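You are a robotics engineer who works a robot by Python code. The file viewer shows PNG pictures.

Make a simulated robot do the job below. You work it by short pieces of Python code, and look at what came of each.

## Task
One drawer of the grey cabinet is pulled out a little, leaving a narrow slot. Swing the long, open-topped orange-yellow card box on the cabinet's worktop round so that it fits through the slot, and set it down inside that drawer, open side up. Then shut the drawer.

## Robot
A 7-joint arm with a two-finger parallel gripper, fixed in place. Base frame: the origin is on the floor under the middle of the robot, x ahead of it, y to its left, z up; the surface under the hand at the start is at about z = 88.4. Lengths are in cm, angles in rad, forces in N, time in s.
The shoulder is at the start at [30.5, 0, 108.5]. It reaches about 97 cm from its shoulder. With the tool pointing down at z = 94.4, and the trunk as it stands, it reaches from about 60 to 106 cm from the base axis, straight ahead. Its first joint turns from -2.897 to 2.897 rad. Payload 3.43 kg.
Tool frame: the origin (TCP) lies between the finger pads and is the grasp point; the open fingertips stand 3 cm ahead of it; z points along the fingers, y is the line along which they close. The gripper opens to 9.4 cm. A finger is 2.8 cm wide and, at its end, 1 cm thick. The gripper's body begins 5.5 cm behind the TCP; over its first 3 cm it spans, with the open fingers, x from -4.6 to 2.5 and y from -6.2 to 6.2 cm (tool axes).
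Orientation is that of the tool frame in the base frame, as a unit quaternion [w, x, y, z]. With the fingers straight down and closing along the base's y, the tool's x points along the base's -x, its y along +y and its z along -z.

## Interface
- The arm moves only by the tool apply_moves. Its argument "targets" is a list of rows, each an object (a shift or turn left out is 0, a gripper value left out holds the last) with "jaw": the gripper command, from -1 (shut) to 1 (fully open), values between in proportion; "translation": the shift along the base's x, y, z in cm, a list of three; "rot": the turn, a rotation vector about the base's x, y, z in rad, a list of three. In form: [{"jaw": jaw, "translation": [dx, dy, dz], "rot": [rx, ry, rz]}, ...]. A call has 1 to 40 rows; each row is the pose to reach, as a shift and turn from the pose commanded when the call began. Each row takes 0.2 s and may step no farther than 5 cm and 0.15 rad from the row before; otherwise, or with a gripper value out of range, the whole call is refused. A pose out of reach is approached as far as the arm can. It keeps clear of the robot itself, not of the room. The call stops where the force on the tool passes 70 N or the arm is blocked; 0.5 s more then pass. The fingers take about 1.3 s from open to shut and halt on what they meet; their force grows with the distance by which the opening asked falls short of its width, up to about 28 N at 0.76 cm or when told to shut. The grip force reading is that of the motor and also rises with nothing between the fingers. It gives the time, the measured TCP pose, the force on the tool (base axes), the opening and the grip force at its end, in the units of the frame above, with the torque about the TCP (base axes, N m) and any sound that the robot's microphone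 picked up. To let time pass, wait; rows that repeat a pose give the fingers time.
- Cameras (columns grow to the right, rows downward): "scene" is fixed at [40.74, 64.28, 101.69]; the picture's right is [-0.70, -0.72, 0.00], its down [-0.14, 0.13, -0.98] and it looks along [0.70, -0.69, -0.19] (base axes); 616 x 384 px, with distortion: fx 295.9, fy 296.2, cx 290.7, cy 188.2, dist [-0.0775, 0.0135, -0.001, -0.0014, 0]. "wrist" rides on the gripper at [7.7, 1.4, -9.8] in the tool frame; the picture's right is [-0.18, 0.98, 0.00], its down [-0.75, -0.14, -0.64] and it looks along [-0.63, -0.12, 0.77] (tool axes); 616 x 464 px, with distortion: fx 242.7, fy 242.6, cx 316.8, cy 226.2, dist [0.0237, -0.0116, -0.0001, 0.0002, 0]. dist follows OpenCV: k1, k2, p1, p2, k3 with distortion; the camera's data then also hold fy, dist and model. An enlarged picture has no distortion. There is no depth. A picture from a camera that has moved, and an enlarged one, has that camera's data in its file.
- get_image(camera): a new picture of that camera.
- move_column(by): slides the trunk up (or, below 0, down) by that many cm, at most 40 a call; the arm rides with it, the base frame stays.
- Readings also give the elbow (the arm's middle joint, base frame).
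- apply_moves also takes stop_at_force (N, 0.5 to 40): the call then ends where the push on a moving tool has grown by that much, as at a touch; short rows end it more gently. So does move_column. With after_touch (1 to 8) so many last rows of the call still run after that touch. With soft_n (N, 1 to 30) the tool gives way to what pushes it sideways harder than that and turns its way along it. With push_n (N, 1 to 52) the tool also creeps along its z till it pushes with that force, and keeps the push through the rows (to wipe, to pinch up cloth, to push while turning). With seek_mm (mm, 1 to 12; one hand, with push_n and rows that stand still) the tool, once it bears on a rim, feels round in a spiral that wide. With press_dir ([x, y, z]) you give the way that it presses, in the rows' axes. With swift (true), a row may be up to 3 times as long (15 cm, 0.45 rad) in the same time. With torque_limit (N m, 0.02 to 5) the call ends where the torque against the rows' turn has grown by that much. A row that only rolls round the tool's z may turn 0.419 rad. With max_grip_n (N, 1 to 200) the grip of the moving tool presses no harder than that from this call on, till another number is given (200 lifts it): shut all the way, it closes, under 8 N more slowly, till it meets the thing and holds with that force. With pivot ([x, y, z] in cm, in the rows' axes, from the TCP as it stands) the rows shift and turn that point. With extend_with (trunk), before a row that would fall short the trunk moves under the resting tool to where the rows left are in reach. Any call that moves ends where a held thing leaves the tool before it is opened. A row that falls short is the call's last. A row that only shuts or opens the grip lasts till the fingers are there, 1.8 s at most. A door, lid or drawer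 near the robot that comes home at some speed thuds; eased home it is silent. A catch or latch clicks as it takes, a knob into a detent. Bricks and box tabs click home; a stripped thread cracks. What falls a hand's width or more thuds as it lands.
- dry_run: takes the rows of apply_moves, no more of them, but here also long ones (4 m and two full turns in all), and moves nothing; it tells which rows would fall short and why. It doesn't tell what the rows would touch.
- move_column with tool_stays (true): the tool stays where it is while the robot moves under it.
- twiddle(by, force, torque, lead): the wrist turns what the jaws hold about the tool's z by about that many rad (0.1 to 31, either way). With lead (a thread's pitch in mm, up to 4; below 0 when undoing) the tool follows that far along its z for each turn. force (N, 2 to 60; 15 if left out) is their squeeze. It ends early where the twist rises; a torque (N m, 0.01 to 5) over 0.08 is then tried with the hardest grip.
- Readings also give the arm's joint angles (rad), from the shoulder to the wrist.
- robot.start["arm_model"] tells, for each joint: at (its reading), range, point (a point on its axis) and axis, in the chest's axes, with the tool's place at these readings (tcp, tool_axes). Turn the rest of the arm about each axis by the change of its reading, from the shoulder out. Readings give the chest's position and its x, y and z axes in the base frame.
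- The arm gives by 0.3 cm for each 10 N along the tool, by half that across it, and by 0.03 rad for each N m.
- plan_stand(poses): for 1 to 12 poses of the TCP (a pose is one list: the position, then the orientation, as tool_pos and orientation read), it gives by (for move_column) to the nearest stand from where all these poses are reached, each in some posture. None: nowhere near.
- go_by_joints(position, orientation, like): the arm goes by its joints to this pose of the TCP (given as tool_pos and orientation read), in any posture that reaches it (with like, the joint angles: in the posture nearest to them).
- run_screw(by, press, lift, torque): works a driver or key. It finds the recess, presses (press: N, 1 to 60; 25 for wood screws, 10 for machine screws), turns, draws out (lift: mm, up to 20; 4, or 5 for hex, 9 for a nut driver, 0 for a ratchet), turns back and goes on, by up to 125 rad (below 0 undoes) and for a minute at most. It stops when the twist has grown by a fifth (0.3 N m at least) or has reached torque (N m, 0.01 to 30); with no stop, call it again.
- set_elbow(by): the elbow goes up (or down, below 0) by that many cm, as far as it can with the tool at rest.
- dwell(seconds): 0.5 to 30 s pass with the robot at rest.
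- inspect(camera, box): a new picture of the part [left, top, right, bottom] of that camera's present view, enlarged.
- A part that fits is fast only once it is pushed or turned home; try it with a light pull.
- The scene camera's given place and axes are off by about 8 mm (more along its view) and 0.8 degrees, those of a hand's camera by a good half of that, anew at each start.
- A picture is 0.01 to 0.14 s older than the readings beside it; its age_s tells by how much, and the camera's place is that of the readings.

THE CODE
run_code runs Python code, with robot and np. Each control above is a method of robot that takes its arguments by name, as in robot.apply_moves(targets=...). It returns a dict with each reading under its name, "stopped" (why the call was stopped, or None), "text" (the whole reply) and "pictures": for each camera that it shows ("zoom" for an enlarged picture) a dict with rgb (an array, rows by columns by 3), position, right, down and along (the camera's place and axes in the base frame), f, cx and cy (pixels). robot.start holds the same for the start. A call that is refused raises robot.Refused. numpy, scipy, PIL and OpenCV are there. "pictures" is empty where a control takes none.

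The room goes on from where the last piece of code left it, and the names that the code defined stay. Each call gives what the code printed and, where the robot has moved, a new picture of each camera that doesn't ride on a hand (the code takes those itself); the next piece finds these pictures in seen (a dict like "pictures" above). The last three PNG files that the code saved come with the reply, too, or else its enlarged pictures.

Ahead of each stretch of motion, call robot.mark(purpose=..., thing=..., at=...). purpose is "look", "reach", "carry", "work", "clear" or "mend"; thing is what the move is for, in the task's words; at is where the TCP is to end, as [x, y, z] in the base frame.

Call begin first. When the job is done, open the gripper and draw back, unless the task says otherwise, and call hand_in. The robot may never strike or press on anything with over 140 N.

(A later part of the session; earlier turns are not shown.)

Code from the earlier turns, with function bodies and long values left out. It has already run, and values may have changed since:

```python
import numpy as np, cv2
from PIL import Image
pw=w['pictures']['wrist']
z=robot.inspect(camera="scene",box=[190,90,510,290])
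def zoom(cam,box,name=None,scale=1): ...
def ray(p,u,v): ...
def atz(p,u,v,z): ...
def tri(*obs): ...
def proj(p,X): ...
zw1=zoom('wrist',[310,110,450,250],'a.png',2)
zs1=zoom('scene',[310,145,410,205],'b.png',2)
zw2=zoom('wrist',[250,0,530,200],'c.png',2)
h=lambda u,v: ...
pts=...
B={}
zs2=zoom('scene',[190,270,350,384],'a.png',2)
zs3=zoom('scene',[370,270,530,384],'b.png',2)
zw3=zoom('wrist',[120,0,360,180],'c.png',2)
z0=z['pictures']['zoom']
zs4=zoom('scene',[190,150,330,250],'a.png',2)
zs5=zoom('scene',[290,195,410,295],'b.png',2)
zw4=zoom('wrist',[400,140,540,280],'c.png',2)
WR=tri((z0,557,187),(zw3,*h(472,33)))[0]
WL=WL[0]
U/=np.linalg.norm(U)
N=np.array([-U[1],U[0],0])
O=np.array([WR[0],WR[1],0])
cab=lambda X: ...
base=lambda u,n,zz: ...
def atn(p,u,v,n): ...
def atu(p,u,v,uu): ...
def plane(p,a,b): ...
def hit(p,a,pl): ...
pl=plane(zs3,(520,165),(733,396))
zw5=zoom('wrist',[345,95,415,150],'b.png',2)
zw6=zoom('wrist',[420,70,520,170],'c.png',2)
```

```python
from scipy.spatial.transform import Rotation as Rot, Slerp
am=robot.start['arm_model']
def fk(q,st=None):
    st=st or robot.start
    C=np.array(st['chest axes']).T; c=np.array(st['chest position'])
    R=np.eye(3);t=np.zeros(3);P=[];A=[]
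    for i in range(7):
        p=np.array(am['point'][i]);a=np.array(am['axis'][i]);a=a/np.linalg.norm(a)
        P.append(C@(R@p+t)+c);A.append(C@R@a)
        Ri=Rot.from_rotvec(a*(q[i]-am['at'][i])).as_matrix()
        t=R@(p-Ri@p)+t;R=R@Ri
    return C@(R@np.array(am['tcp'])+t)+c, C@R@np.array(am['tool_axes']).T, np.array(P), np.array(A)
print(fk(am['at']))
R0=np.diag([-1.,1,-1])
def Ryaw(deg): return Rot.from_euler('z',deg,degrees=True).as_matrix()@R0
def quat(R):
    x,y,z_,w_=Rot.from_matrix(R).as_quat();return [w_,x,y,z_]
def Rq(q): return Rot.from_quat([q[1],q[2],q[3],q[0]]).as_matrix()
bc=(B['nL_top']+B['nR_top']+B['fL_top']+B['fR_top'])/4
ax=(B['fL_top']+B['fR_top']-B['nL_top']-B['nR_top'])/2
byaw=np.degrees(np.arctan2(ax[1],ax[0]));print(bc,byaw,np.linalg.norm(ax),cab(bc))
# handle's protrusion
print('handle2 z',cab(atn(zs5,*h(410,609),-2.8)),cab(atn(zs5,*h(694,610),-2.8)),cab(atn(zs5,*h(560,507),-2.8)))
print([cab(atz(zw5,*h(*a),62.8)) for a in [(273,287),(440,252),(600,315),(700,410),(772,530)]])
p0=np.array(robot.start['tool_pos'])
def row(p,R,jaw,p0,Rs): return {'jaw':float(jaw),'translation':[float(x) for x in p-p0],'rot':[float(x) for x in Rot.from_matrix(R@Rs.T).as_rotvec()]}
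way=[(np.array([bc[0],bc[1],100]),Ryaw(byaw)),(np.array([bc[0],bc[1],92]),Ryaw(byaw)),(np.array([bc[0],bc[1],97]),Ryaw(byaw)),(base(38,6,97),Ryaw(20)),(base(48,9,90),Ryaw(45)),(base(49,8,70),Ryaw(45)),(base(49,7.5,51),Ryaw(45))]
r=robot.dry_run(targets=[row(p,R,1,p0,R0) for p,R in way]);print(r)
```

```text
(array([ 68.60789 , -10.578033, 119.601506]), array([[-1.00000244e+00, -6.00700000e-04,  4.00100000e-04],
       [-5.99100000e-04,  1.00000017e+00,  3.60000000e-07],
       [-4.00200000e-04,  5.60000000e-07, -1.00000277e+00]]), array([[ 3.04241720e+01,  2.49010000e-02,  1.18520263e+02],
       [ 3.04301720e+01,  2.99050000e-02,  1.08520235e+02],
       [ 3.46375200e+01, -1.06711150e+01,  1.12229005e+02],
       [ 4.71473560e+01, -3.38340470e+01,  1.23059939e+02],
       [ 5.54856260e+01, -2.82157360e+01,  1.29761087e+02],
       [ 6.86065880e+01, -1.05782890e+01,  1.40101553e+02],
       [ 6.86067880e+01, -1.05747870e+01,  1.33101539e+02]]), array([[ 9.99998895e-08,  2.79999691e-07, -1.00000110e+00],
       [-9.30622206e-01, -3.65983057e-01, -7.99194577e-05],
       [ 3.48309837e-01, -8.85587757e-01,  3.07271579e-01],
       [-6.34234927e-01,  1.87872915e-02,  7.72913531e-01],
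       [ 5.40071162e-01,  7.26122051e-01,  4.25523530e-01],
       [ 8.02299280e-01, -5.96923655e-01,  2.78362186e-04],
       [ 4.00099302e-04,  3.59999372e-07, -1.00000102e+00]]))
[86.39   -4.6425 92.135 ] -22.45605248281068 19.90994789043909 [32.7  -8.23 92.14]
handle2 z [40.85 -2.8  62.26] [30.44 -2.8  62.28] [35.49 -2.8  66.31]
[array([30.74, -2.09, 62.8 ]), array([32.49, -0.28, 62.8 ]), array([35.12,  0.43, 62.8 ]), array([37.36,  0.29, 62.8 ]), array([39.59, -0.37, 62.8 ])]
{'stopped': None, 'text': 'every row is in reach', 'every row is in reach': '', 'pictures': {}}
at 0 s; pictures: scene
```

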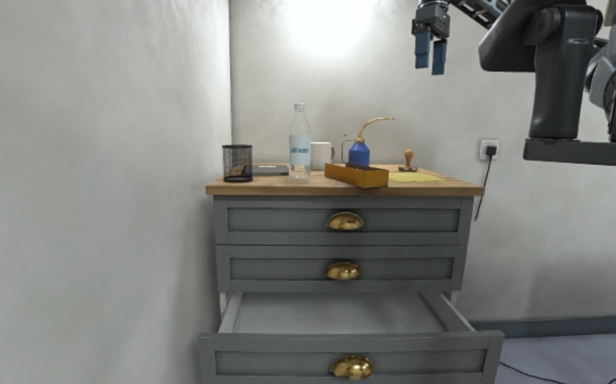

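```python
rng=np.array(am['range'])
def ik(q,p,R,st=None,it=30):
    q=np.array(q,float)
    for _ in range(it):
        t,Rt,P,A=fk(q,st)
        e=np.r_[(p-t)/30,Rot.from_matrix(R@Rt.T).as_rotvec()]
        if np.linalg.norm(e)<1e-4:break
        J=np.vstack([np.cross(A,t-P).T/30,A.T])
        dq=J.T@np.linalg.solve(J@J.T+1e-4*np.eye(6),e)
        lim=(q+dq<rng[:,0])|(q+dq>rng[:,1])
        if lim.any():
            J[:,lim]=0;dq=J.T@np.linalg.solve(J@J.T+1e-4*np.eye(6),e)
        q=np.clip(q+dq,rng[:,0],rng[:,1])
    return q
def edge_clear(P):
    # least distance of forearm axis from the cabinet (n<0,z<88.4,0<u<71.5)
    best=1e9
    for s in np.linspace(0,1,40):
        c=cab(P[3]*(1-s)+P[5]*s)
        d=np.array([max(-c[0],c[0]-71.5,0),max(c[1],0),max(c[2]-88.4,0)])
        best=min(best,np.linalg.norm(d))
    return round(best,1)
def sim(way,q,p,R,st=None):
    for p1,R1 in way:
        sl=Slerp([0,1],Rot.from_matrix([R,R1]))
        for s in np.linspace(0,1,15)[1:]:
            q=ik(q,p*(1-s)+p1*s,sl(s).as_matrix(),st)
        p,R=p1,R1
        t,_,P,_=fk(q,st)
        print(cab(t),q.round(2),'elbow',P[3].round(1),cab(P[3]),'clear',edge_clear(P))
    return q
q=sim(way,robot.start['joint angles'],p0,R0)
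print('bottle cap',cab(atn(z0,206,33,-14.7)),'pen',cab(atz(zs4,*h(450,254),88)))
print('oil',cab(atz(z0,315,152,88)), cab(atz(pw,264,240,88)))
```

```text
[ 32.7   -8.23 100.  ] [ 0.86  1.7  -1.4   1.65  1.72 -1.72  1.21] elbow [ 59.4 -27.6 114.5] [ -2.61  -5.38 114.47] clear 26.2
[32.7  -8.23 92.  ] [ 0.87  1.6  -1.5   1.69  1.61 -1.64  1.22] elbow [ 59.4 -28.2 110. ] [ -3.07  -5.8  110.02] clear 21.8
[32.7  -8.23 97.  ] [ 0.86  1.66 -1.44  1.67  1.68 -1.69  1.21] elbow [ 59.4 -27.9 112.8] [ -2.83  -5.6  112.8 ] clear 24.6
[38.  6. 97.] [ 0.69  1.66 -1.41  1.88  1.7  -1.7   0.86] elbow [ 63.8 -22.5 112.6] [  4.11  -4.89 112.55] clear 24.1
[48.  9. 90.] [ 0.44  1.57 -1.52  1.64  1.57 -1.62  0.42] elbow [ 68.6 -13.5 108.7] [ 13.81  -1.91 108.66] clear 20.3
[49.  8. 70.] [ 0.4   1.32 -1.73  1.47  1.33 -1.39  0.33] elbow [ 67.7 -11.4  97.9] [14.72  0.14 97.88] clear 7.0
[49.   7.5 51. ] [ 0.26  1.07 -1.83  1.05  1.22 -1.12  0.15] elbow [65.  -5.2 88.2] [17.21  6.46 88.22] clear 6.5
bottle cap [ 47.65 -14.7  109.34] pen [64.16 -4.44 88.  ]
oil [ 25.13 -36.09  88.  ] [ 23.52 -32.69  88.  ]
at 0 s; pictures: none, as the robot has not moved
```

```python
from scipy.interpolate import PchipInterpolator, CubicSpline
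cmd={'p':p0.copy(),'R':Rq(robot.start['orientation'])}
def path(way,jaws,step=3.5,rstep=0.11,nmin=3):
    # way: list of (p,R); smooth curve from the commanded pose, eased at both ends
    Ps=np.array([cmd['p']]+[w_[0] for w_ in way]);Rs=[cmd['R']]+[w_[1] for w_ in way]
    rv=np.array([Rot.from_matrix(R@cmd['R'].T).as_rotvec() for R in Rs])
    seg=np.maximum(np.linalg.norm(np.diff(Ps,axis=0),axis=1)/step,np.linalg.norm(np.diff(rv,axis=0),axis=1)/rstep)
    s=np.r_[0,np.cumsum(np.maximum(seg,1e-3))]
    f=PchipInterpolator(s,np.c_[Ps,rv]); 
    if np.isscalar(jaws): jaws=[jaws]*len(s)
    n=max(nmin,int(np.ceil(s[-1]))+2)
    v=np.minimum(1,np.minimum(np.arange(n)+0.7,n-np.arange(n)-0.3)/2.2);ss=np.cumsum(v)/v.sum()*s[-1]
    X=f(ss);J=np.interp(ss,s,jaws)
    return [{'jaw':float(j),'translation':[float(a) for a in x[:3]-cmd['p']],'rot':[float(a) for a in x[3:]]} for x,j in zip(X,J)]
def go(rows,**kw):
    global last
    r=robot.apply_moves(targets=rows,**kw);last=r
    if r['stopped']:
        cmd['p']=np.array(r['tool_pos']);cmd['R']=Rq(r['orientation'])
    else:
        cmd['p']=cmd['p']+np.array(rows[-1]['translation']);cmd['R']=Rot.from_rotvec(rows[-1]['rot']).as_matrix()@cmd['R']
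    print(r['text']);print('cab tcp',cab(np.array(r['tool_pos'])),'elbow',cab(np.array(r['elbow'])),'clear',edge_clear(fk(r['joint angles'],r)[2]))
    return r
pre=np.array([bc[0],bc[1],99.0])
robot.mark(purpose='reach',thing='orange-yellow card box',at=[float(bc[0]),float(bc[1]),92.0])
rows=path([(np.array([bc[0]-2,bc[1]-0.6,104.5]),Ryaw(byaw*0.92)),(pre,Ryaw(byaw))],1.0)
print(len(rows))
r=go(rows)
pw1=robot.get_image(camera='wrist')['pictures']['wrist']
Image.fromarray(pw1['rgb']).resize((1232,928),Image.LANCZOS).save('a.png')
print({k:v for k,v in pw1.items() if k!='rgb'})
for k in B: print(k,proj(pw1,B[k])*2+.5)
```

```text
11
t: 3.4
tool_pos: [86.24, -4.85, 99.2]
orientation: [0.001, 0.196, 0.981, 0.001]
wrist_force: [0.3, 0.2, 0.2]
moment: [-0.02, -0.01, 0.0]
gripper_width: 9.41
grip_force: 0.1
joint angles: [0.876, 1.745, -1.466, 1.672, 1.756, -1.651, 1.206]
elbow: [58.65, -27.74, 116.34]
joints allow a turn about the tool's z of: [1.745, -4.189]
trunk travel left (down, up): [-20.0, 29.0]
chest position: [30.69, 0.01, 108.61]
chest axes: [[1.0, 0.0, -0.0016], [0.0, 1.0, 0.0003], [0.0016, -0.0003, 1.0]]
cab tcp [32.45 -8.27 99.2 ] elbow [ -3.24  -4.96 116.34] clear 27.9
{'position': array([ 79.7 ,  -0.62, 109.19]), 'right': array([0.5485, 0.8362, 0.0028]), 'down': array([ 0.6403, -0.4222,  0.6418]), 'along': array([ 0.5378, -0.3502, -0.7669]), 'f': 242.7, 'cx': 316.8, 'cy': 226.2, 'fy': 242.6, 'dist': array([ 0.0237, -0.0116, -0.0001,  0.0002,  0.    ]), 'model': 'radial', 'age_s': 0.056}
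nL_top [[426.00406522 -26.80246687]]
nL_bot [[468.68996102 -13.5755336 ]]
nR_top [[ 719.2540434  -107.28387177]]
nR_bot [[703.22899326 -78.02189459]]
fL_top [[606.14063995 511.39685161]]
fR_top [[749.19133791 493.59217096]]
at 3 s; pictures: scene, a.png
```

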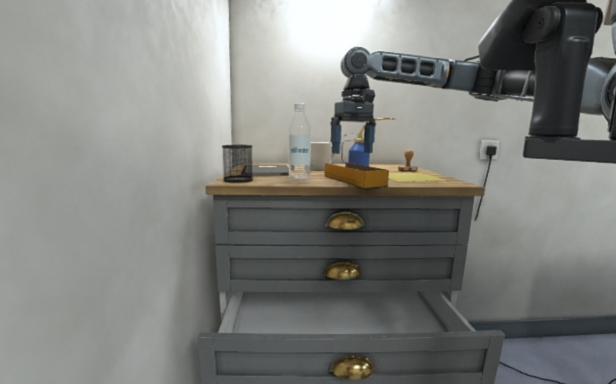

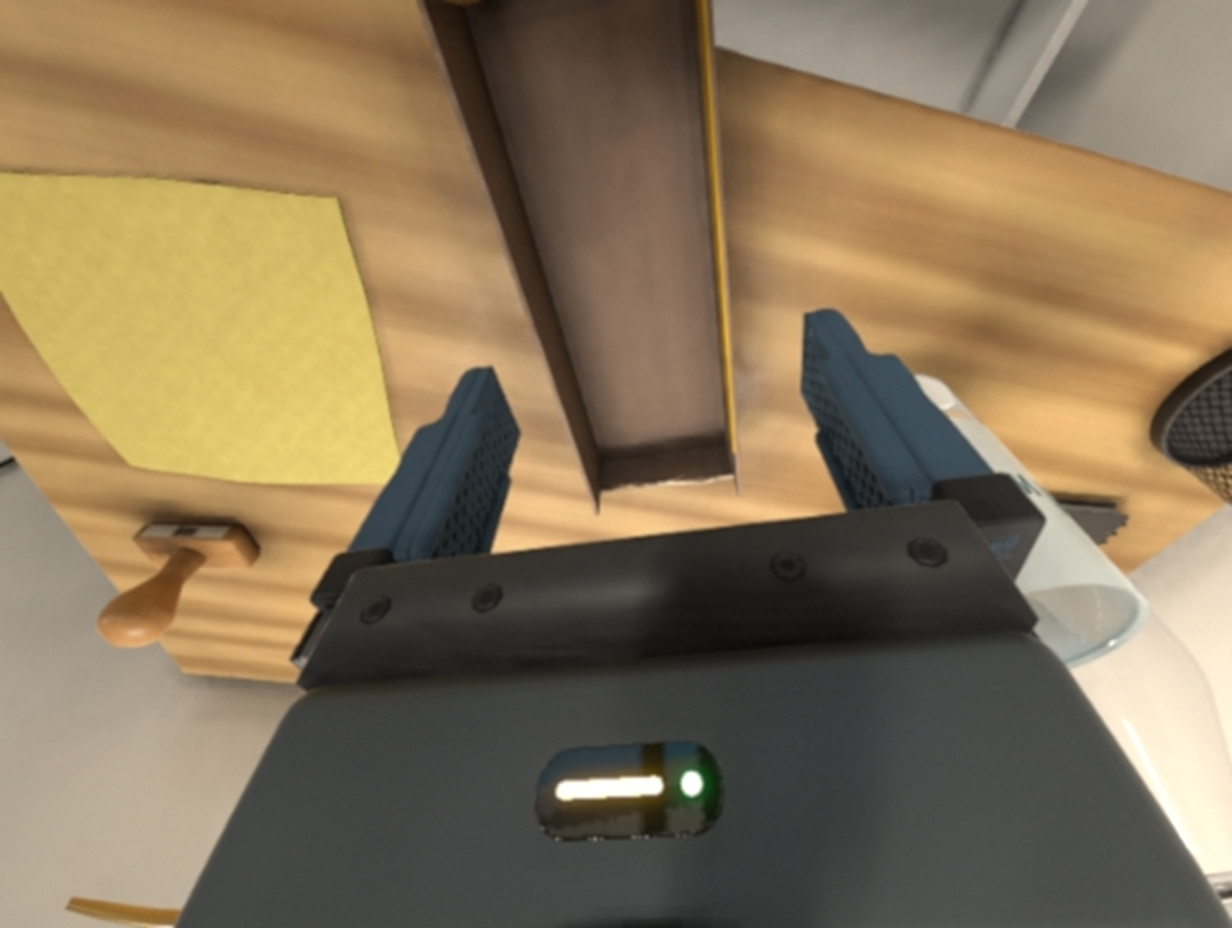

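```python
st1=r
zw7=zoom('wrist',[215,130,435,295],'a.png',2)
zs6=zoom('scene',[310,105,410,190],'b.png',2)
zs7=zoom('scene',[320,30,520,140],'c.png',2)
```

```text
a.png (462, 616, 3) {'position': array([ 79.7 ,  -0.62, 109.19]), 'right': array([0.5485, 0.8362, 0.0028]), 'down': array([ 0.6403, -0.4222,  0.6418]), 'along': array([ 0.5378, -0.3502, -0.7669]), 'f': 680.8, 'cx': 285.2, 'cy': 269.1, 'age_s': 0.056}
b.png (385, 616, 3) {'position': array([ 40.74,  64.28, 101.69]), 'right': array([-0.6986, -0.7155,  0.    ]), 'down': array([-0.1368,  0.1336, -0.9815]), 'along': array([ 0.7023, -0.6857, -0.1913]), 'f': 1317.1, 'cx': -6.1, 'cy': 376.8, 'age_s': 0.08}
c.png (385, 616, 3) {'position': array([ 40.74,  64.28, 101.69]), 'right': array([-0.6986, -0.7155,  0.    ]), 'down': array([-0.1368,  0.1336, -0.9815]), 'along': array([ 0.7023, -0.6857, -0.1913]), 'f': 841.8, 'cx': -83.8, 'cy': 501.2, 'age_s': 0.08}
at 3 s; pictures: a.png, b.png, c.png
```

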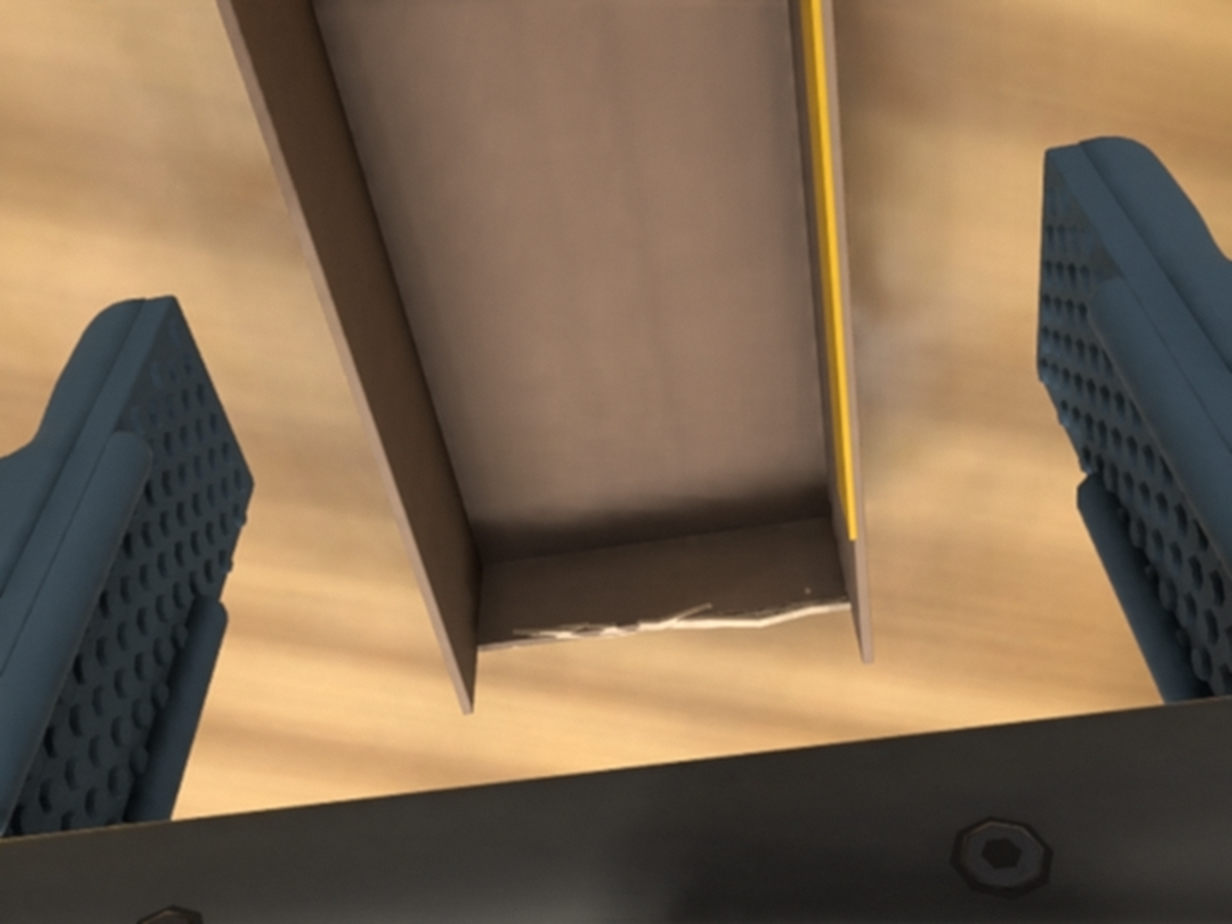

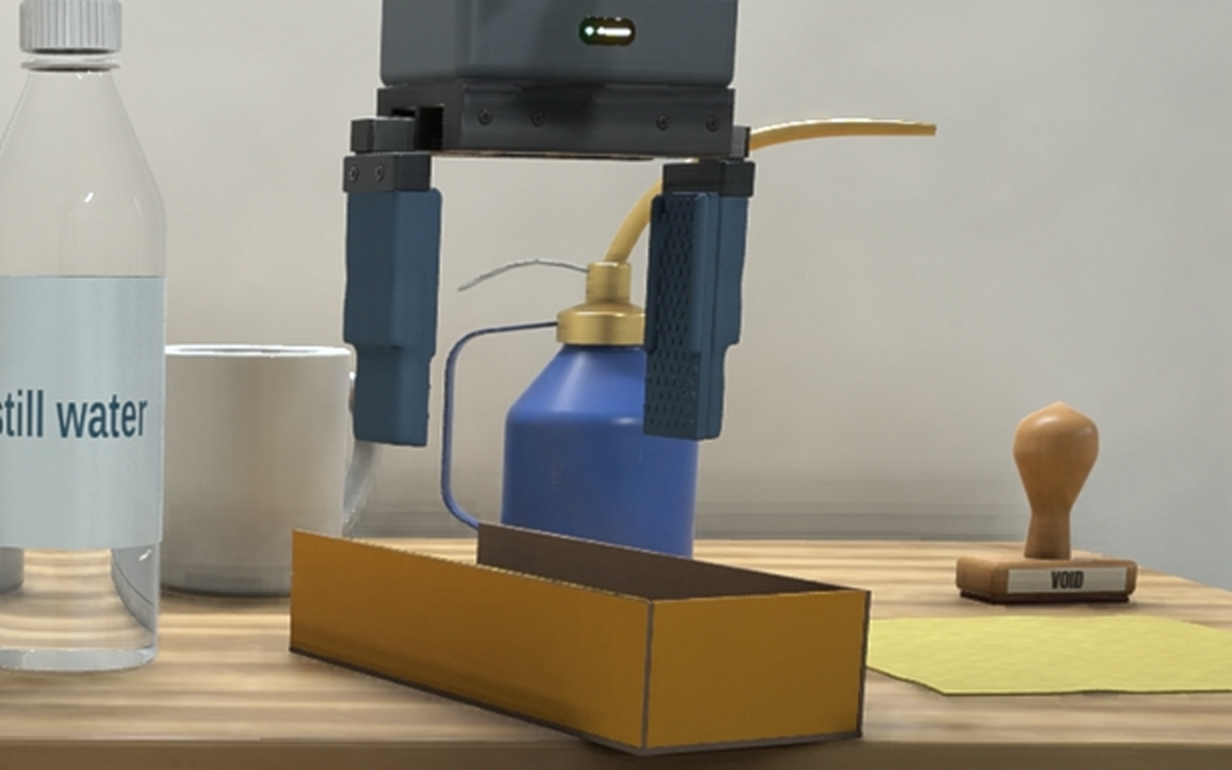

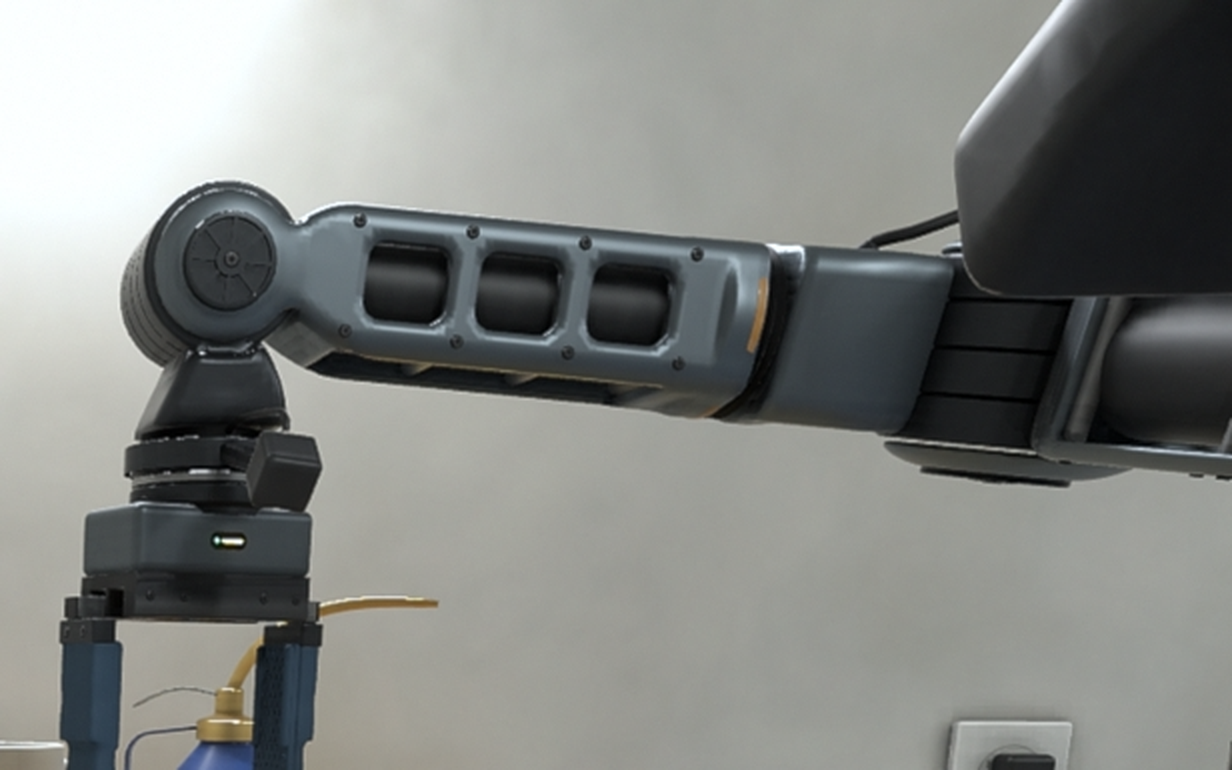

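```python
from scipy.optimize import least_squares
st0=robot.start
def corr(p,x,st=None):
    q=dict(p)
    if st is None: dR=Rot.from_rotvec(x[3:6]).as_matrix();dt=x[:3]
    else:
        Rt=Rq(st['orientation']);dR=Rot.from_rotvec(Rt@x[3:6]).as_matrix();dt=Rt@x[:3]
    q['position']=np.array(p['position'])+dt
    for k in('right','down','along'): q[k]=dR@np.array(p[k])
    return q
obs=[]
def ob(name,p,st,uv,half=True): obs.append((name,p,st,np.array(h(*uv) if half else uv,float)))
for k,(a,b) in pts.items(): ob(k,zw1,st0,a);ob(k,zs1,None,b)
ob('fL_top',zw7,st1,(464,713));ob('fR_top',zw7,st1,(873,660))
ob('dLo',zs2,None,(149,448));ob('dLo',zw6,st0,(934,574))
ob('dLi',zs2,None,(163,414));ob('dLi',zw6,st0,(884,616))
ob('WR',z0,None,(557,187),False);ob('WR',zw3,st0,(472,33))
ob('WL',zs4,None,(203,277));ob('WL',zw4,st0,(908,665))
ob('spot',zs3,None,(175,408));ob('spot',zw2,st0,(672,163))
ob('d2R',zs3,None,(654,137));ob('d2R',zw3,st0,(712,143))
ob('cloth',zs1,None,(1068,465));ob('cloth',zw3,st0,(1002,742));ob('cloth',pw1,st1,(337,198))
ob('cloth2',zw3,st0,(421,907));ob('cloth2',pw1,st1,(131,465))
# hand features (pose 1)
ob('tA',zw7,st1,(174,296));ob('tB',zw7,st1,(254,483));ob('tC',zw7,st1,(1046,150));ob('tD',zw7,st1,(1038,374))
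ob('tA',zs6,None,(697,439));ob('tB',zs6,None,(644,434))
for nm,a,b in[('s1',(927,551),(485,117)),('s2',(787,565),(538,118)),('s3',(487,597),(662,121)),('s4',(374,608),(713,123))]:
    ob(nm,pw1,st1,a);ob(nm,zs6,None,b)
def solve(obs):
    names=sorted({o[0] for o in obs if o[0][0]!='t'})
    X0=[tri(*[(o[1],*o[3]) for o in obs if o[0]==n])[0] for n in names]
    T1=np.array(st1['tool_pos']);R1=Rq(st1['orientation'])
    def f(x):
        P=dict(zip(names,x[15:].reshape(-1,3)));wd,tz,hy=x[12:15]
        for n,(sx,sy) in {'tA':(1,-1),'tB':(-1,-1),'tC':(1,1),'tD':(-1,1)}.items(): P[n]=T1+R1@np.array([sx*wd,sy*hy,tz])
        res=[]
        for n,p,st,uv in obs:
            q=corr(p,x[:6] if st is None else x[6:12],st)
            res+=list((proj(q,P[n])[0]-uv)/p['f']/0.0015)
        res+=list(x[:3]/0.6)+list(x[3:6]/0.01)+list(x[6:9]/0.3)+list(x[9:12]/0.006)+[(wd-1.3)/0.15,(tz-3)/0.1,(hy-4.7)/0.1]
        return np.array(res)
    s=least_squares(f,np.r_[np.zeros(12),1.3,3,4.7,np.ravel(X0)],loss='soft_l1')
    print(s.cost,s.x[:15].round(3),np.abs(s.fun).max())
    return s.x,dict(zip(names,s.x[15:].reshape(-1,3)))
xc,PP=solve(obs)
for k,v in PP.items(): print(k,v.round(2),cab(v))
bc2=(PP['nL_top']+PP['nR_top']+PP['fL_top']+PP['fR_top'])/4
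ax=(PP['fL_top']+PP['fR_top']-PP['nL_top']-PP['nR_top'])/2
print(bc2,np.degrees(np.arctan2(ax[1],ax[0])),np.linalg.norm(PP['nL_top']-PP['nR_top']))
q7=corr(zw7,xc[6:12],st1);T1=np.array(st1['tool_pos']);R1=Rq(st1['orientation'])
for a in [(217,0),(464,713),(833,0),(873,660)]: print(R1.T@(atz(q7,*h(*a),bc2[2])-T1))
```

```text
8.693513756081197 [-1.030e-01 -8.060e-01 -8.800e-02 -9.000e-03  3.000e-03 -3.000e-03
  3.690e-01 -2.520e-01 -3.100e-01  1.100e-02  3.000e-03 -1.000e-03
  1.357e+00  3.022e+00  4.729e+00] 1.8207297279337413
WL [107.2   27.75  88.11] [ 7.032e+01 -3.000e-02  8.811e+01]
WR [ 56.97 -22.6   88.46] [-0.8  -0.13 88.46]
cloth [ 76.7  -13.1   88.53] [19.87 -7.36 88.53]
cloth2 [ 78.94 -35.26  88.55] [  5.79 -24.62  88.55]
d2R [ 59.4  -23.4   58.23] [ 0.36 -2.42 58.23]
dLi [95.9  37.39 57.36] [69.15 14.77 57.36]
dLo [94.75 38.53 57.33] [69.14 16.39 57.33]
fL_top [ 93.4  -12.42  92.61] [ 32.16 -18.69  92.61]
fR_top [96.32 -5.7  92.45] [ 38.98 -16.    92.45]
nL_bot [75.25 -4.87 88.48] [24.67 -0.52 88.48]
nL_top [75.28 -4.84 92.59] [24.7  -0.52 92.59]
nR_bot [78.03  1.89 88.42] [31.41  2.3  88.42]
nR_top [78.04  1.83 92.59] [31.38  2.25 92.59]
s1 [ 85.52  -0.32 105.43] [ 35.14  -4.56 105.43]
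s2 [ 84.82  -1.94 105.45] [ 33.5   -5.22 105.45]
s3 [ 83.16  -5.82 105.49] [ 29.59  -6.78 105.49]
s4 [ 82.47  -7.42 105.48] [ 27.97  -7.43 105.48]
spot [66.16  8.82 57.62] [27.91 15.59 57.62]
[85.76151309 -5.28447366 92.55716591] -22.540988909860374 7.224157994895323
[ 3.34177082 -4.29684412  6.62751118]
[-9.56862626 -4.28981924  6.64778134]
[1.98236036 3.09105678 6.64702146]
[-9.50208222  3.07140639  6.66499185]
at 3 s; pictures: none, as the robot has not moved
```

```python
def sync(): cmd['p']=np.array(last['tool_pos']);cmd['R']=Rq(last['orientation'])
sync()
g=np.array([85.78,-5.30,92.25])
robot.mark(purpose='reach',thing='orange-yellow card box',at=g.tolist())
rows=path([(np.array([g[0],g[1],96.2]),Ryaw(-22.55)),(g,Ryaw(-22.55))],1.0,step=2.5)
rows.append(dict(rows[-1],jaw=-1.0))
r=go(rows,max_grip_n=8)
pw2=robot.get_image(camera='wrist')['pictures']['wrist']
Image.fromarray(pw2['rgb']).resize((1232,928),Image.LANCZOS).save('a.png')
zs8=zoom('scene',[300,110,420,200],'b.png',2)
```

```text
t: 6.5
tool_pos: [85.77, -5.15, 92.21]
orientation: [-0.001, 0.196, 0.981, 0.0]
wrist_force: [-0.7, 0.3, -0.1]
moment: [0.01, 0.02, -0.02]
gripper_width: 7.85
grip_force: 5.1
joint angles: [0.894, 1.665, -1.55, 1.721, 1.667, -1.58, 1.223]
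elbow: [58.53, -28.75, 112.44]
joints allow a turn about the tool's z of: [1.745, -4.189]
trunk travel left (down, up): [-20.0, 29.0]
chest position: [30.66, -0.04, 108.32]
chest axes: [[1.0, 0.0, -0.0016], [0.0, 1.0, 0.0003], [0.0016, -0.0003, 1.0]]
cab tcp [31.91 -8.15 92.21] elbow [ -4.04  -5.59 112.44] clear 24.0
b.png (385, 616, 3) {'position': array([ 40.74,  64.28, 101.69]), 'right': array([-0.6986, -0.7155,  0.    ]), 'down': array([-0.1368,  0.1336, -0.9815]), 'along': array([ 0.7023, -0.6857, -0.1913]), 'f': 1242.5, 'cx': 10.9, 'cy': 334.5, 'age_s': 0.089}
at 7 s; pictures: scene, a.png, b.png
```

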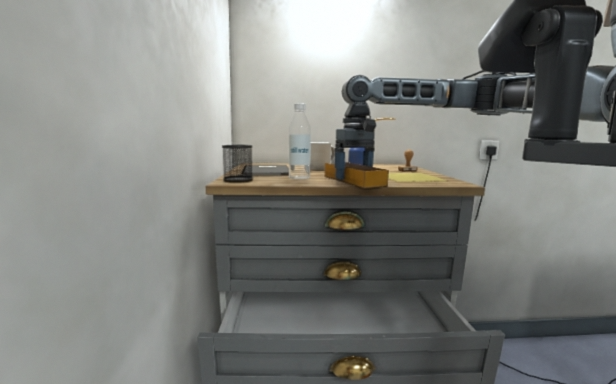

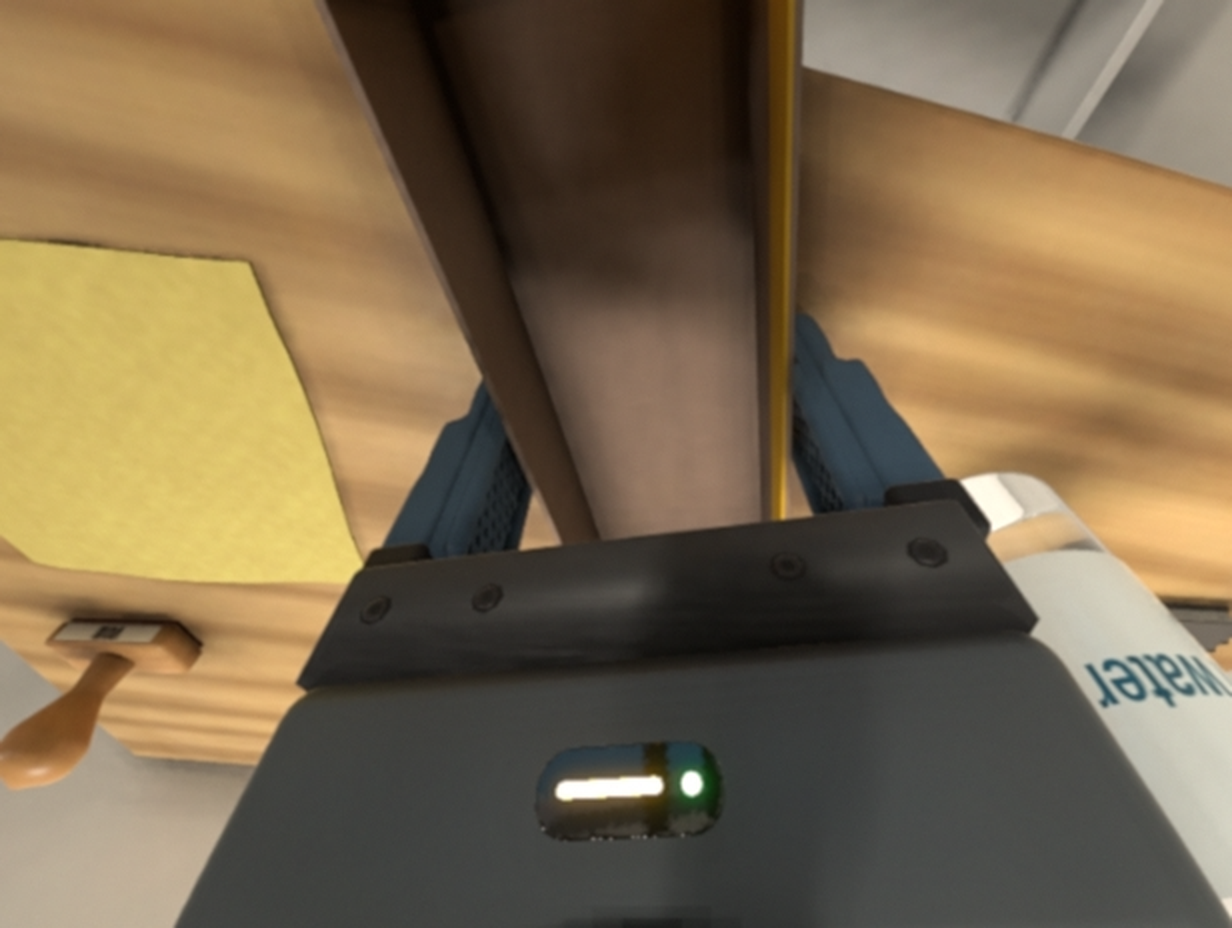

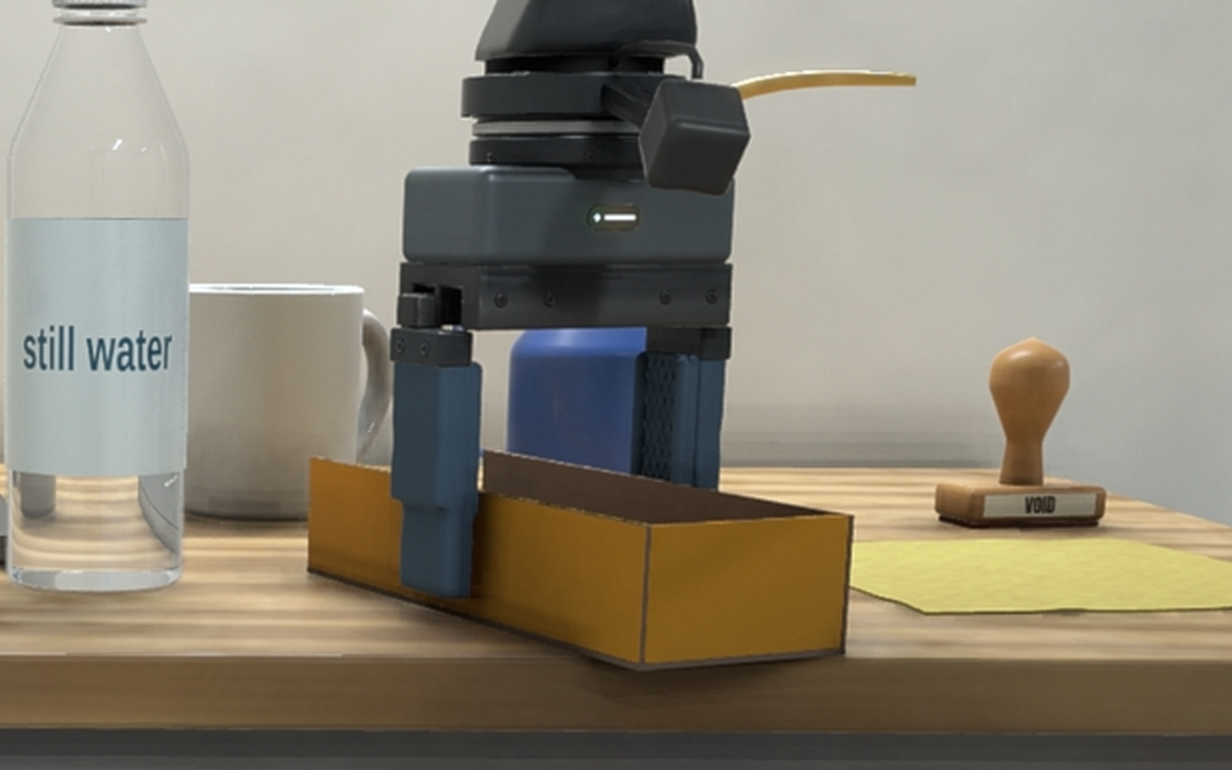

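```python
r=robot.dwell(seconds=0.5);print(r['text']);last=r
zw8=zoom('wrist',[200,130,460,300],'a.png',2)
```

```text
t: 7.0
tool_pos: [85.77, -5.15, 92.21]
orientation: [-0.001, 0.196, 0.981, 0.0]
wrist_force: [-0.8, -0.1, 0.2]
mean force: [-0.2, -0.16, 0.11]
moment: [0.01, -0.02, -0.02]
gripper_width: 7.85
grip_force: 5.0
joint angles: [0.894, 1.665, -1.55, 1.721, 1.667, -1.58, 1.223]
elbow: [58.53, -28.75, 112.44]
trunk travel left (down, up): [-20.0, 29.0]
chest position: [30.66, -0.04, 108.32]
chest axes: [[1.0, 0.0, -0.0016], [0.0, 1.0, 0.0003], [0.0016, -0.0003, 1.0]]
a.png (462, 616, 3) {'position': array([ 79.16,  -0.87, 102.19]), 'right': array([ 0.548 ,  0.8364, -0.002 ]), 'down': array([ 0.6423, -0.4193,  0.6416]), 'along': array([ 0.5358, -0.3529, -0.767 ]), 'f': 578.5, 'cx': 277.0, 'cy': 257.4, 'age_s': 0.04}
at 7 s; pictures: scene, a.png
```

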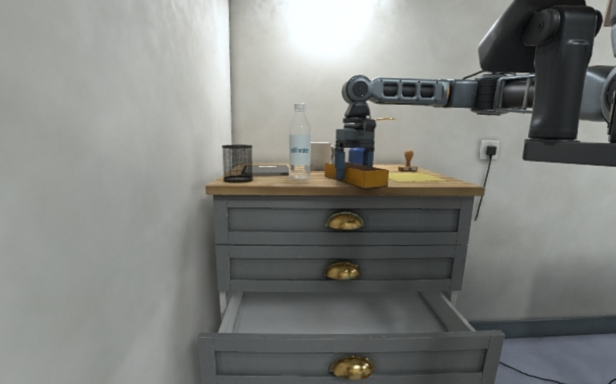

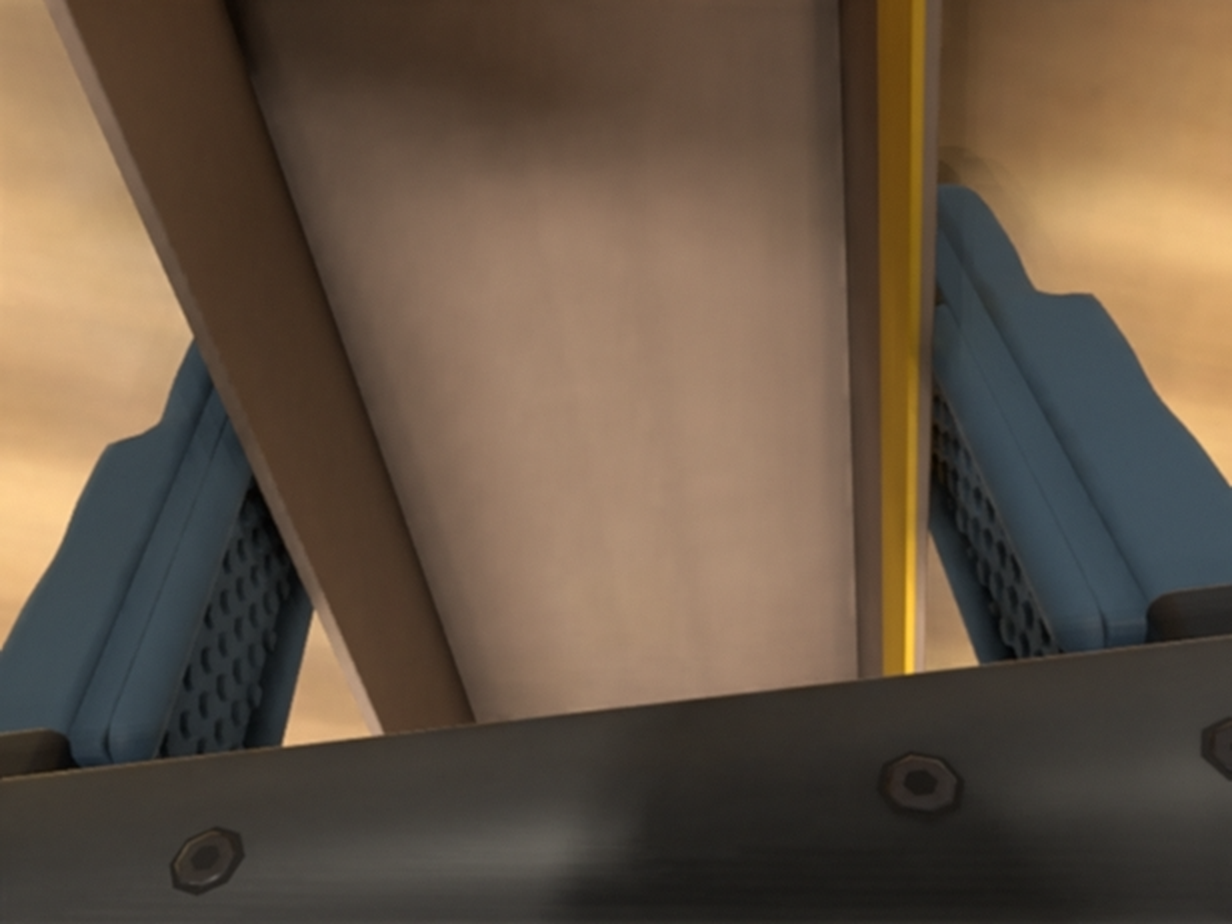

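```python
sync()
print(cab(cmd['p']))
way=[(cmd['p']+np.array([-0.4,0.3,3.2]),Ryaw(-22.5)),(base(34.5,1.5,97),Ryaw(0)),(base(43,9,95.5),Ryaw(35)),(base(49.5,10.5,87),Ryaw(45)),(base(51,10,73),Ryaw(45))]
rows=path(way,-1.0,step=3.2,rstep=0.10)
print(len(rows))
bot=base(46.9,-14.7,0)[:2]
q=np.array(last['joint angles']);prev=np.zeros(6)
for rw in rows:
    p=cmd['p']+rw['translation'];R=Rot.from_rotvec(rw['rot']).as_matrix()@cmd['R']
    C=np.array([p+R@np.array([sx*10,sy*3.7,3.8]) for sx in(-1,1) for sy in(-1,1)])
    l=R.T@(np.r_[bot,p[2]]-p);db=np.hypot(max(abs(l[0])-10,0),max(abs(l[1])-3.7,0))-3.3
    q=ik(q,p,R,last);P=fk(q,last)[2];cur=np.r_[rw['translation'],rw['rot']]
    print(cab(p),'min n',min(cab(c)[1] for c in C),'bottom',C[:,2].min().round(1),'bottle',round(db,1),'elbow',cab(P[3]),edge_clear(P),np.linalg.norm((cur-prev)[:3]).round(1),np.linalg.norm((cur-prev)[3:]).round(3));prev=cur
S=np.array(last['chest position']);L1=np.linalg.norm(P[3]-P[1]);L2=np.linalg.norm(P[5]-P[3]);print(L1,L2)
for uu in (46,51):
  for zz,nn in((70,9.5),(64,8.5),(58,7.8),(51.5,7.5)):
    W=base(uu,nn,zz+20.5);d=W-S;D=np.linalg.norm(d);d/=D;a=(L1**2-L2**2+D**2)/2/D;rr=np.sqrt(L1**2-a*a)
    up=np.array([0,0,1.])-d*d[2];up/=np.linalg.norm(up);rt=np.cross(d,up)
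    out=[]
    for ang in(0,20,40,60,70,80,90):
        E=S+a*d+rr*(np.cos(np.radians(ang))*up+np.sin(np.radians(ang))*rt)
        PPn=np.zeros((7,3));PPn[3]=E;PPn[5]=W;out.append((ang,round(E[2]),edge_clear(PPn)))
    print(uu,zz,round(D,1),out)
print(robot.dry_run(targets=rows)['text'])
```

```text
[31.91 -8.15 92.21]
21
[31.87 -8.06 93.44] min n -18.71 bottom 89.6 bottle 4.6 elbow [ -3.96  -5.66 112.84] 24.6 1.2 0.001
[31.83 -7.61 95.46] min n -18.27 bottom 91.7 bottle 4.6 elbow [ -3.99  -5.52 113.98] 25.8 2.1 0.002
[31.98 -5.96 96.16] min n -16.58 bottom 92.4 bottle 4.1 elbow [ -3.88  -5.46 114.4 ] 26.2 1.8 0.049
[32.49 -3.25 96.64] min n -13.72 bottom 92.8 bottle 4.4 elbow [ -3.3   -5.42 114.68] 26.4 2.8 0.107
[33.36 -0.43 96.92] min n -10.54 bottom 93.1 bottle 6.3 elbow [ -2.14  -5.38 114.81] 26.5 3.0 0.128
[34.58  1.58 97.  ] min n -8.08 bottom 93.2 bottle 6.9 elbow [ -0.59  -5.29 114.79] 26.4 2.4 0.114
[35.96  2.93 96.96] min n -6.22 bottom 93.2 bottle 6.8 elbow [  1.05  -5.16 114.67] 26.3 1.9 0.103
[37.32  4.21 96.83] min n -4.29 bottom 93.0 bottle 7.6 elbow [  2.7   -4.96 114.48] 26.1 1.9 0.108
[38.69  5.44 96.63] min n -2.31 bottom 92.8 bottle 9.1 elbow [  4.33  -4.7  114.25] 25.8 1.8 0.108
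[40.05  6.61 96.36] min n -0.34 bottom 92.6 bottle 11.1 elbow [  5.95  -4.38 113.99] 25.6 1.8 0.103
[41.41  7.74 96.  ] min n 1.57 bottom 92.2 bottle 13.3 elbow [  7.56  -4.   113.7 ] 25.3 1.8 0.093
[42.77  8.82 95.58] min n 3.35 bottom 91.8 bottle 15.4 elbow [  9.14  -3.55 113.39] 25.0 1.8 0.078
[44.53  9.75 94.43] min n 4.9 bottom 90.6 bottle 17.0 elbow [ 11.    -2.96 112.69] 24.3 2.3 0.068
[46.87 10.31 91.89] min n 6.09 bottom 88.1 bottle 18.0 elbow [ 13.19  -2.18 111.2 ] 22.8 3.5 0.065
[48.86 10.53 88.78] min n 6.74 bottom 85.0 bottle 18.2 elbow [ 14.96  -1.41 109.43] 21.0 3.7 0.044
[49.72 10.44 85.9 ] min n 6.74 bottom 82.1 bottle 18.1 elbow [ 15.69  -1.04 107.83] 19.2 3.0 0.009
[50.22 10.29 83.01] min n 6.59 bottom 79.2 bottle 18.0 elbow [ 16.12  -0.74 106.23] 17.1 2.9 0.0
[50.62 10.15 79.94] min n 6.45 bottom 76.1 bottle 17.9 elbow [ 16.5   -0.37 104.54] 14.9 3.1 0.0
[50.89 10.05 76.71] min n 6.34 bottom 72.9 bottle 17.7 elbow [1.6820e+01 5.0000e-02 1.0276e+02] 12.6 3.2 0.0
[50.99 10.   74.1 ] min n 6.3 bottom 70.3 bottle 17.7 elbow [ 17.01   0.44 101.33] 10.8 2.6 0.0
[51. 10. 73.] min n 6.3 bottom 69.2 bottle 17.7 elbow [ 17.07   0.61 100.73] 10.1 1.1 0.0
40.467973193581734 35.94063595363445
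46 70 58.2 [(0, 122, np.float64(9.7)), (20, 121, np.float64(9.7)), (40, 117, np.float64(9.7)), (60, 110, np.float64(9.5)), (70, 107, np.float64(9.1)), (80, 103, np.float64(8.4)), (90, 98, np.float64(7.3))]
46 64 60.7 [(0, 117, np.float64(8.5)), (20, 115, np.float64(8.5)), (40, 112, np.float64(7.7)), (60, 106, np.float64(6.6)), (70, 103, np.float64(5.9)), (80, 99, np.float64(5.1)), (90, 95, np.float64(4.1))]
46 58 63.6 [(0, 111, np.float64(7.8)), (20, 110, np.float64(7.8)), (40, 106, np.float64(6.6)), (60, 101, np.float64(4.9)), (70, 99, np.float64(4.1)), (80, 95, np.float64(3.4)), (90, 92, np.float64(2.8))]
46 51.5 67.0 [(0, 104, np.float64(7.5)), (20, 103, np.float64(7.5)), (40, 101, np.float64(6.6)), (60, 96, np.float64(4.8)), (70, 94, np.float64(4.2)), (80, 91, np.float64(3.8)), (90, 89, np.float64(3.8))]
51 70 62.5 [(0, 120, np.float64(9.7)), (20, 118, np.float64(9.7)), (40, 115, np.float64(9.7)), (60, 109, np.float64(9.6)), (70, 106, np.float64(9.4)), (80, 102, np.float64(8.9)), (90, 99, np.float64(8.1))]
51 64 64.8 [(0, 114, np.float64(8.5)), (20, 113, np.float64(8.5)), (40, 110, np.float64(8.1)), (60, 105, np.float64(7.2)), (70, 102, np.float64(6.7)), (80, 99, np.float64(6.1)), (90, 95, np.float64(5.4))]
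51 58 67.6 [(0, 108, np.float64(7.8)), (20, 107, np.float64(7.8)), (40, 105, np.float64(7.6)), (60, 100, np.float64(6.2)), (70, 98, np.float64(5.7)), (80, 95, np.float64(5.2)), (90, 92, np.float64(5.0))]
51 51.5 70.8 [(0, 101, np.float64(7.5)), (20, 100, np.float64(7.5)), (40, 98, np.float64(7.5)), (60, 95, np.float64(7.3)), (70, 93, np.float64(7.0)), (80, 91, np.float64(6.9)), (90, 89, np.float64(7.2))]
every row is in reach
at 7 s; pictures: scene
```

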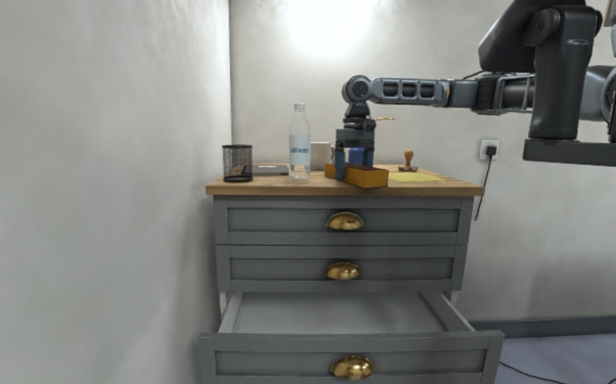

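```python
way=[(cmd['p']+np.array([-0.6,0.4,3.2]),Ryaw(-22.5)),(base(33.8,1.8,97),Ryaw(-5)),(base(43,9,95.5),Ryaw(34)),(base(49.5,10.5,87),Ryaw(45.05)),(base(51,10,73),Ryaw(45.05))]
rows=path(way,-1.0,step=3.4,rstep=0.105)
robot.mark(purpose='carry',thing='orange-yellow card box',at=base(51,7.5,51.5).tolist())
r=go(rows,max_grip_n=11)
st3=r
pw3=robot.get_image(camera='wrist')['pictures']['wrist']
Image.fromarray(pw3['rgb']).resize((1232,928),Image.LANCZOS).save('a.png')
zs9=zoom('scene',[170,90,570,384],'b.png',2)
```

```text
t: 11.6
tool_pos: [86.51, 21.29, 72.85]
orientation: [0.003, -0.383, 0.924, -0.002]
wrist_force: [0.2, 0.5, -0.7]
moment: [-0.04, 0.02, -0.03]
gripper_width: 7.79
grip_force: 9.6
joint angles: [0.339, 1.4, -1.747, 1.482, 1.407, -1.379, 0.386]
elbow: [69.34, -9.31, 101.01]
joints allow a turn about the tool's z of: [2.618, -3.316]
trunk travel left (down, up): [-20.0, 29.0]
chest position: [30.67, 0.08, 108.46]
chest axes: [[1.0, 0.0, -0.0017], [0.0, 1.0, -0.0002], [0.0017, 0.0002, 1.0]]
cab tcp [51.12 10.02 72.85] elbow [ 17.35   0.52 101.01] clear 10.5
b.png (385, 616, 3) {'position': array([ 40.74,  64.28, 101.69]), 'right': array([-0.6986, -0.7155,  0.    ]), 'down': array([-0.1368,  0.1336, -0.9815]), 'along': array([ 0.7023, -0.6857, -0.1913]), 'f': 353.6, 'cx': 198.5, 'cy': 126.1, 'age_s': 0.049}
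at 12 s; pictures: scene, a.png, b.png
```

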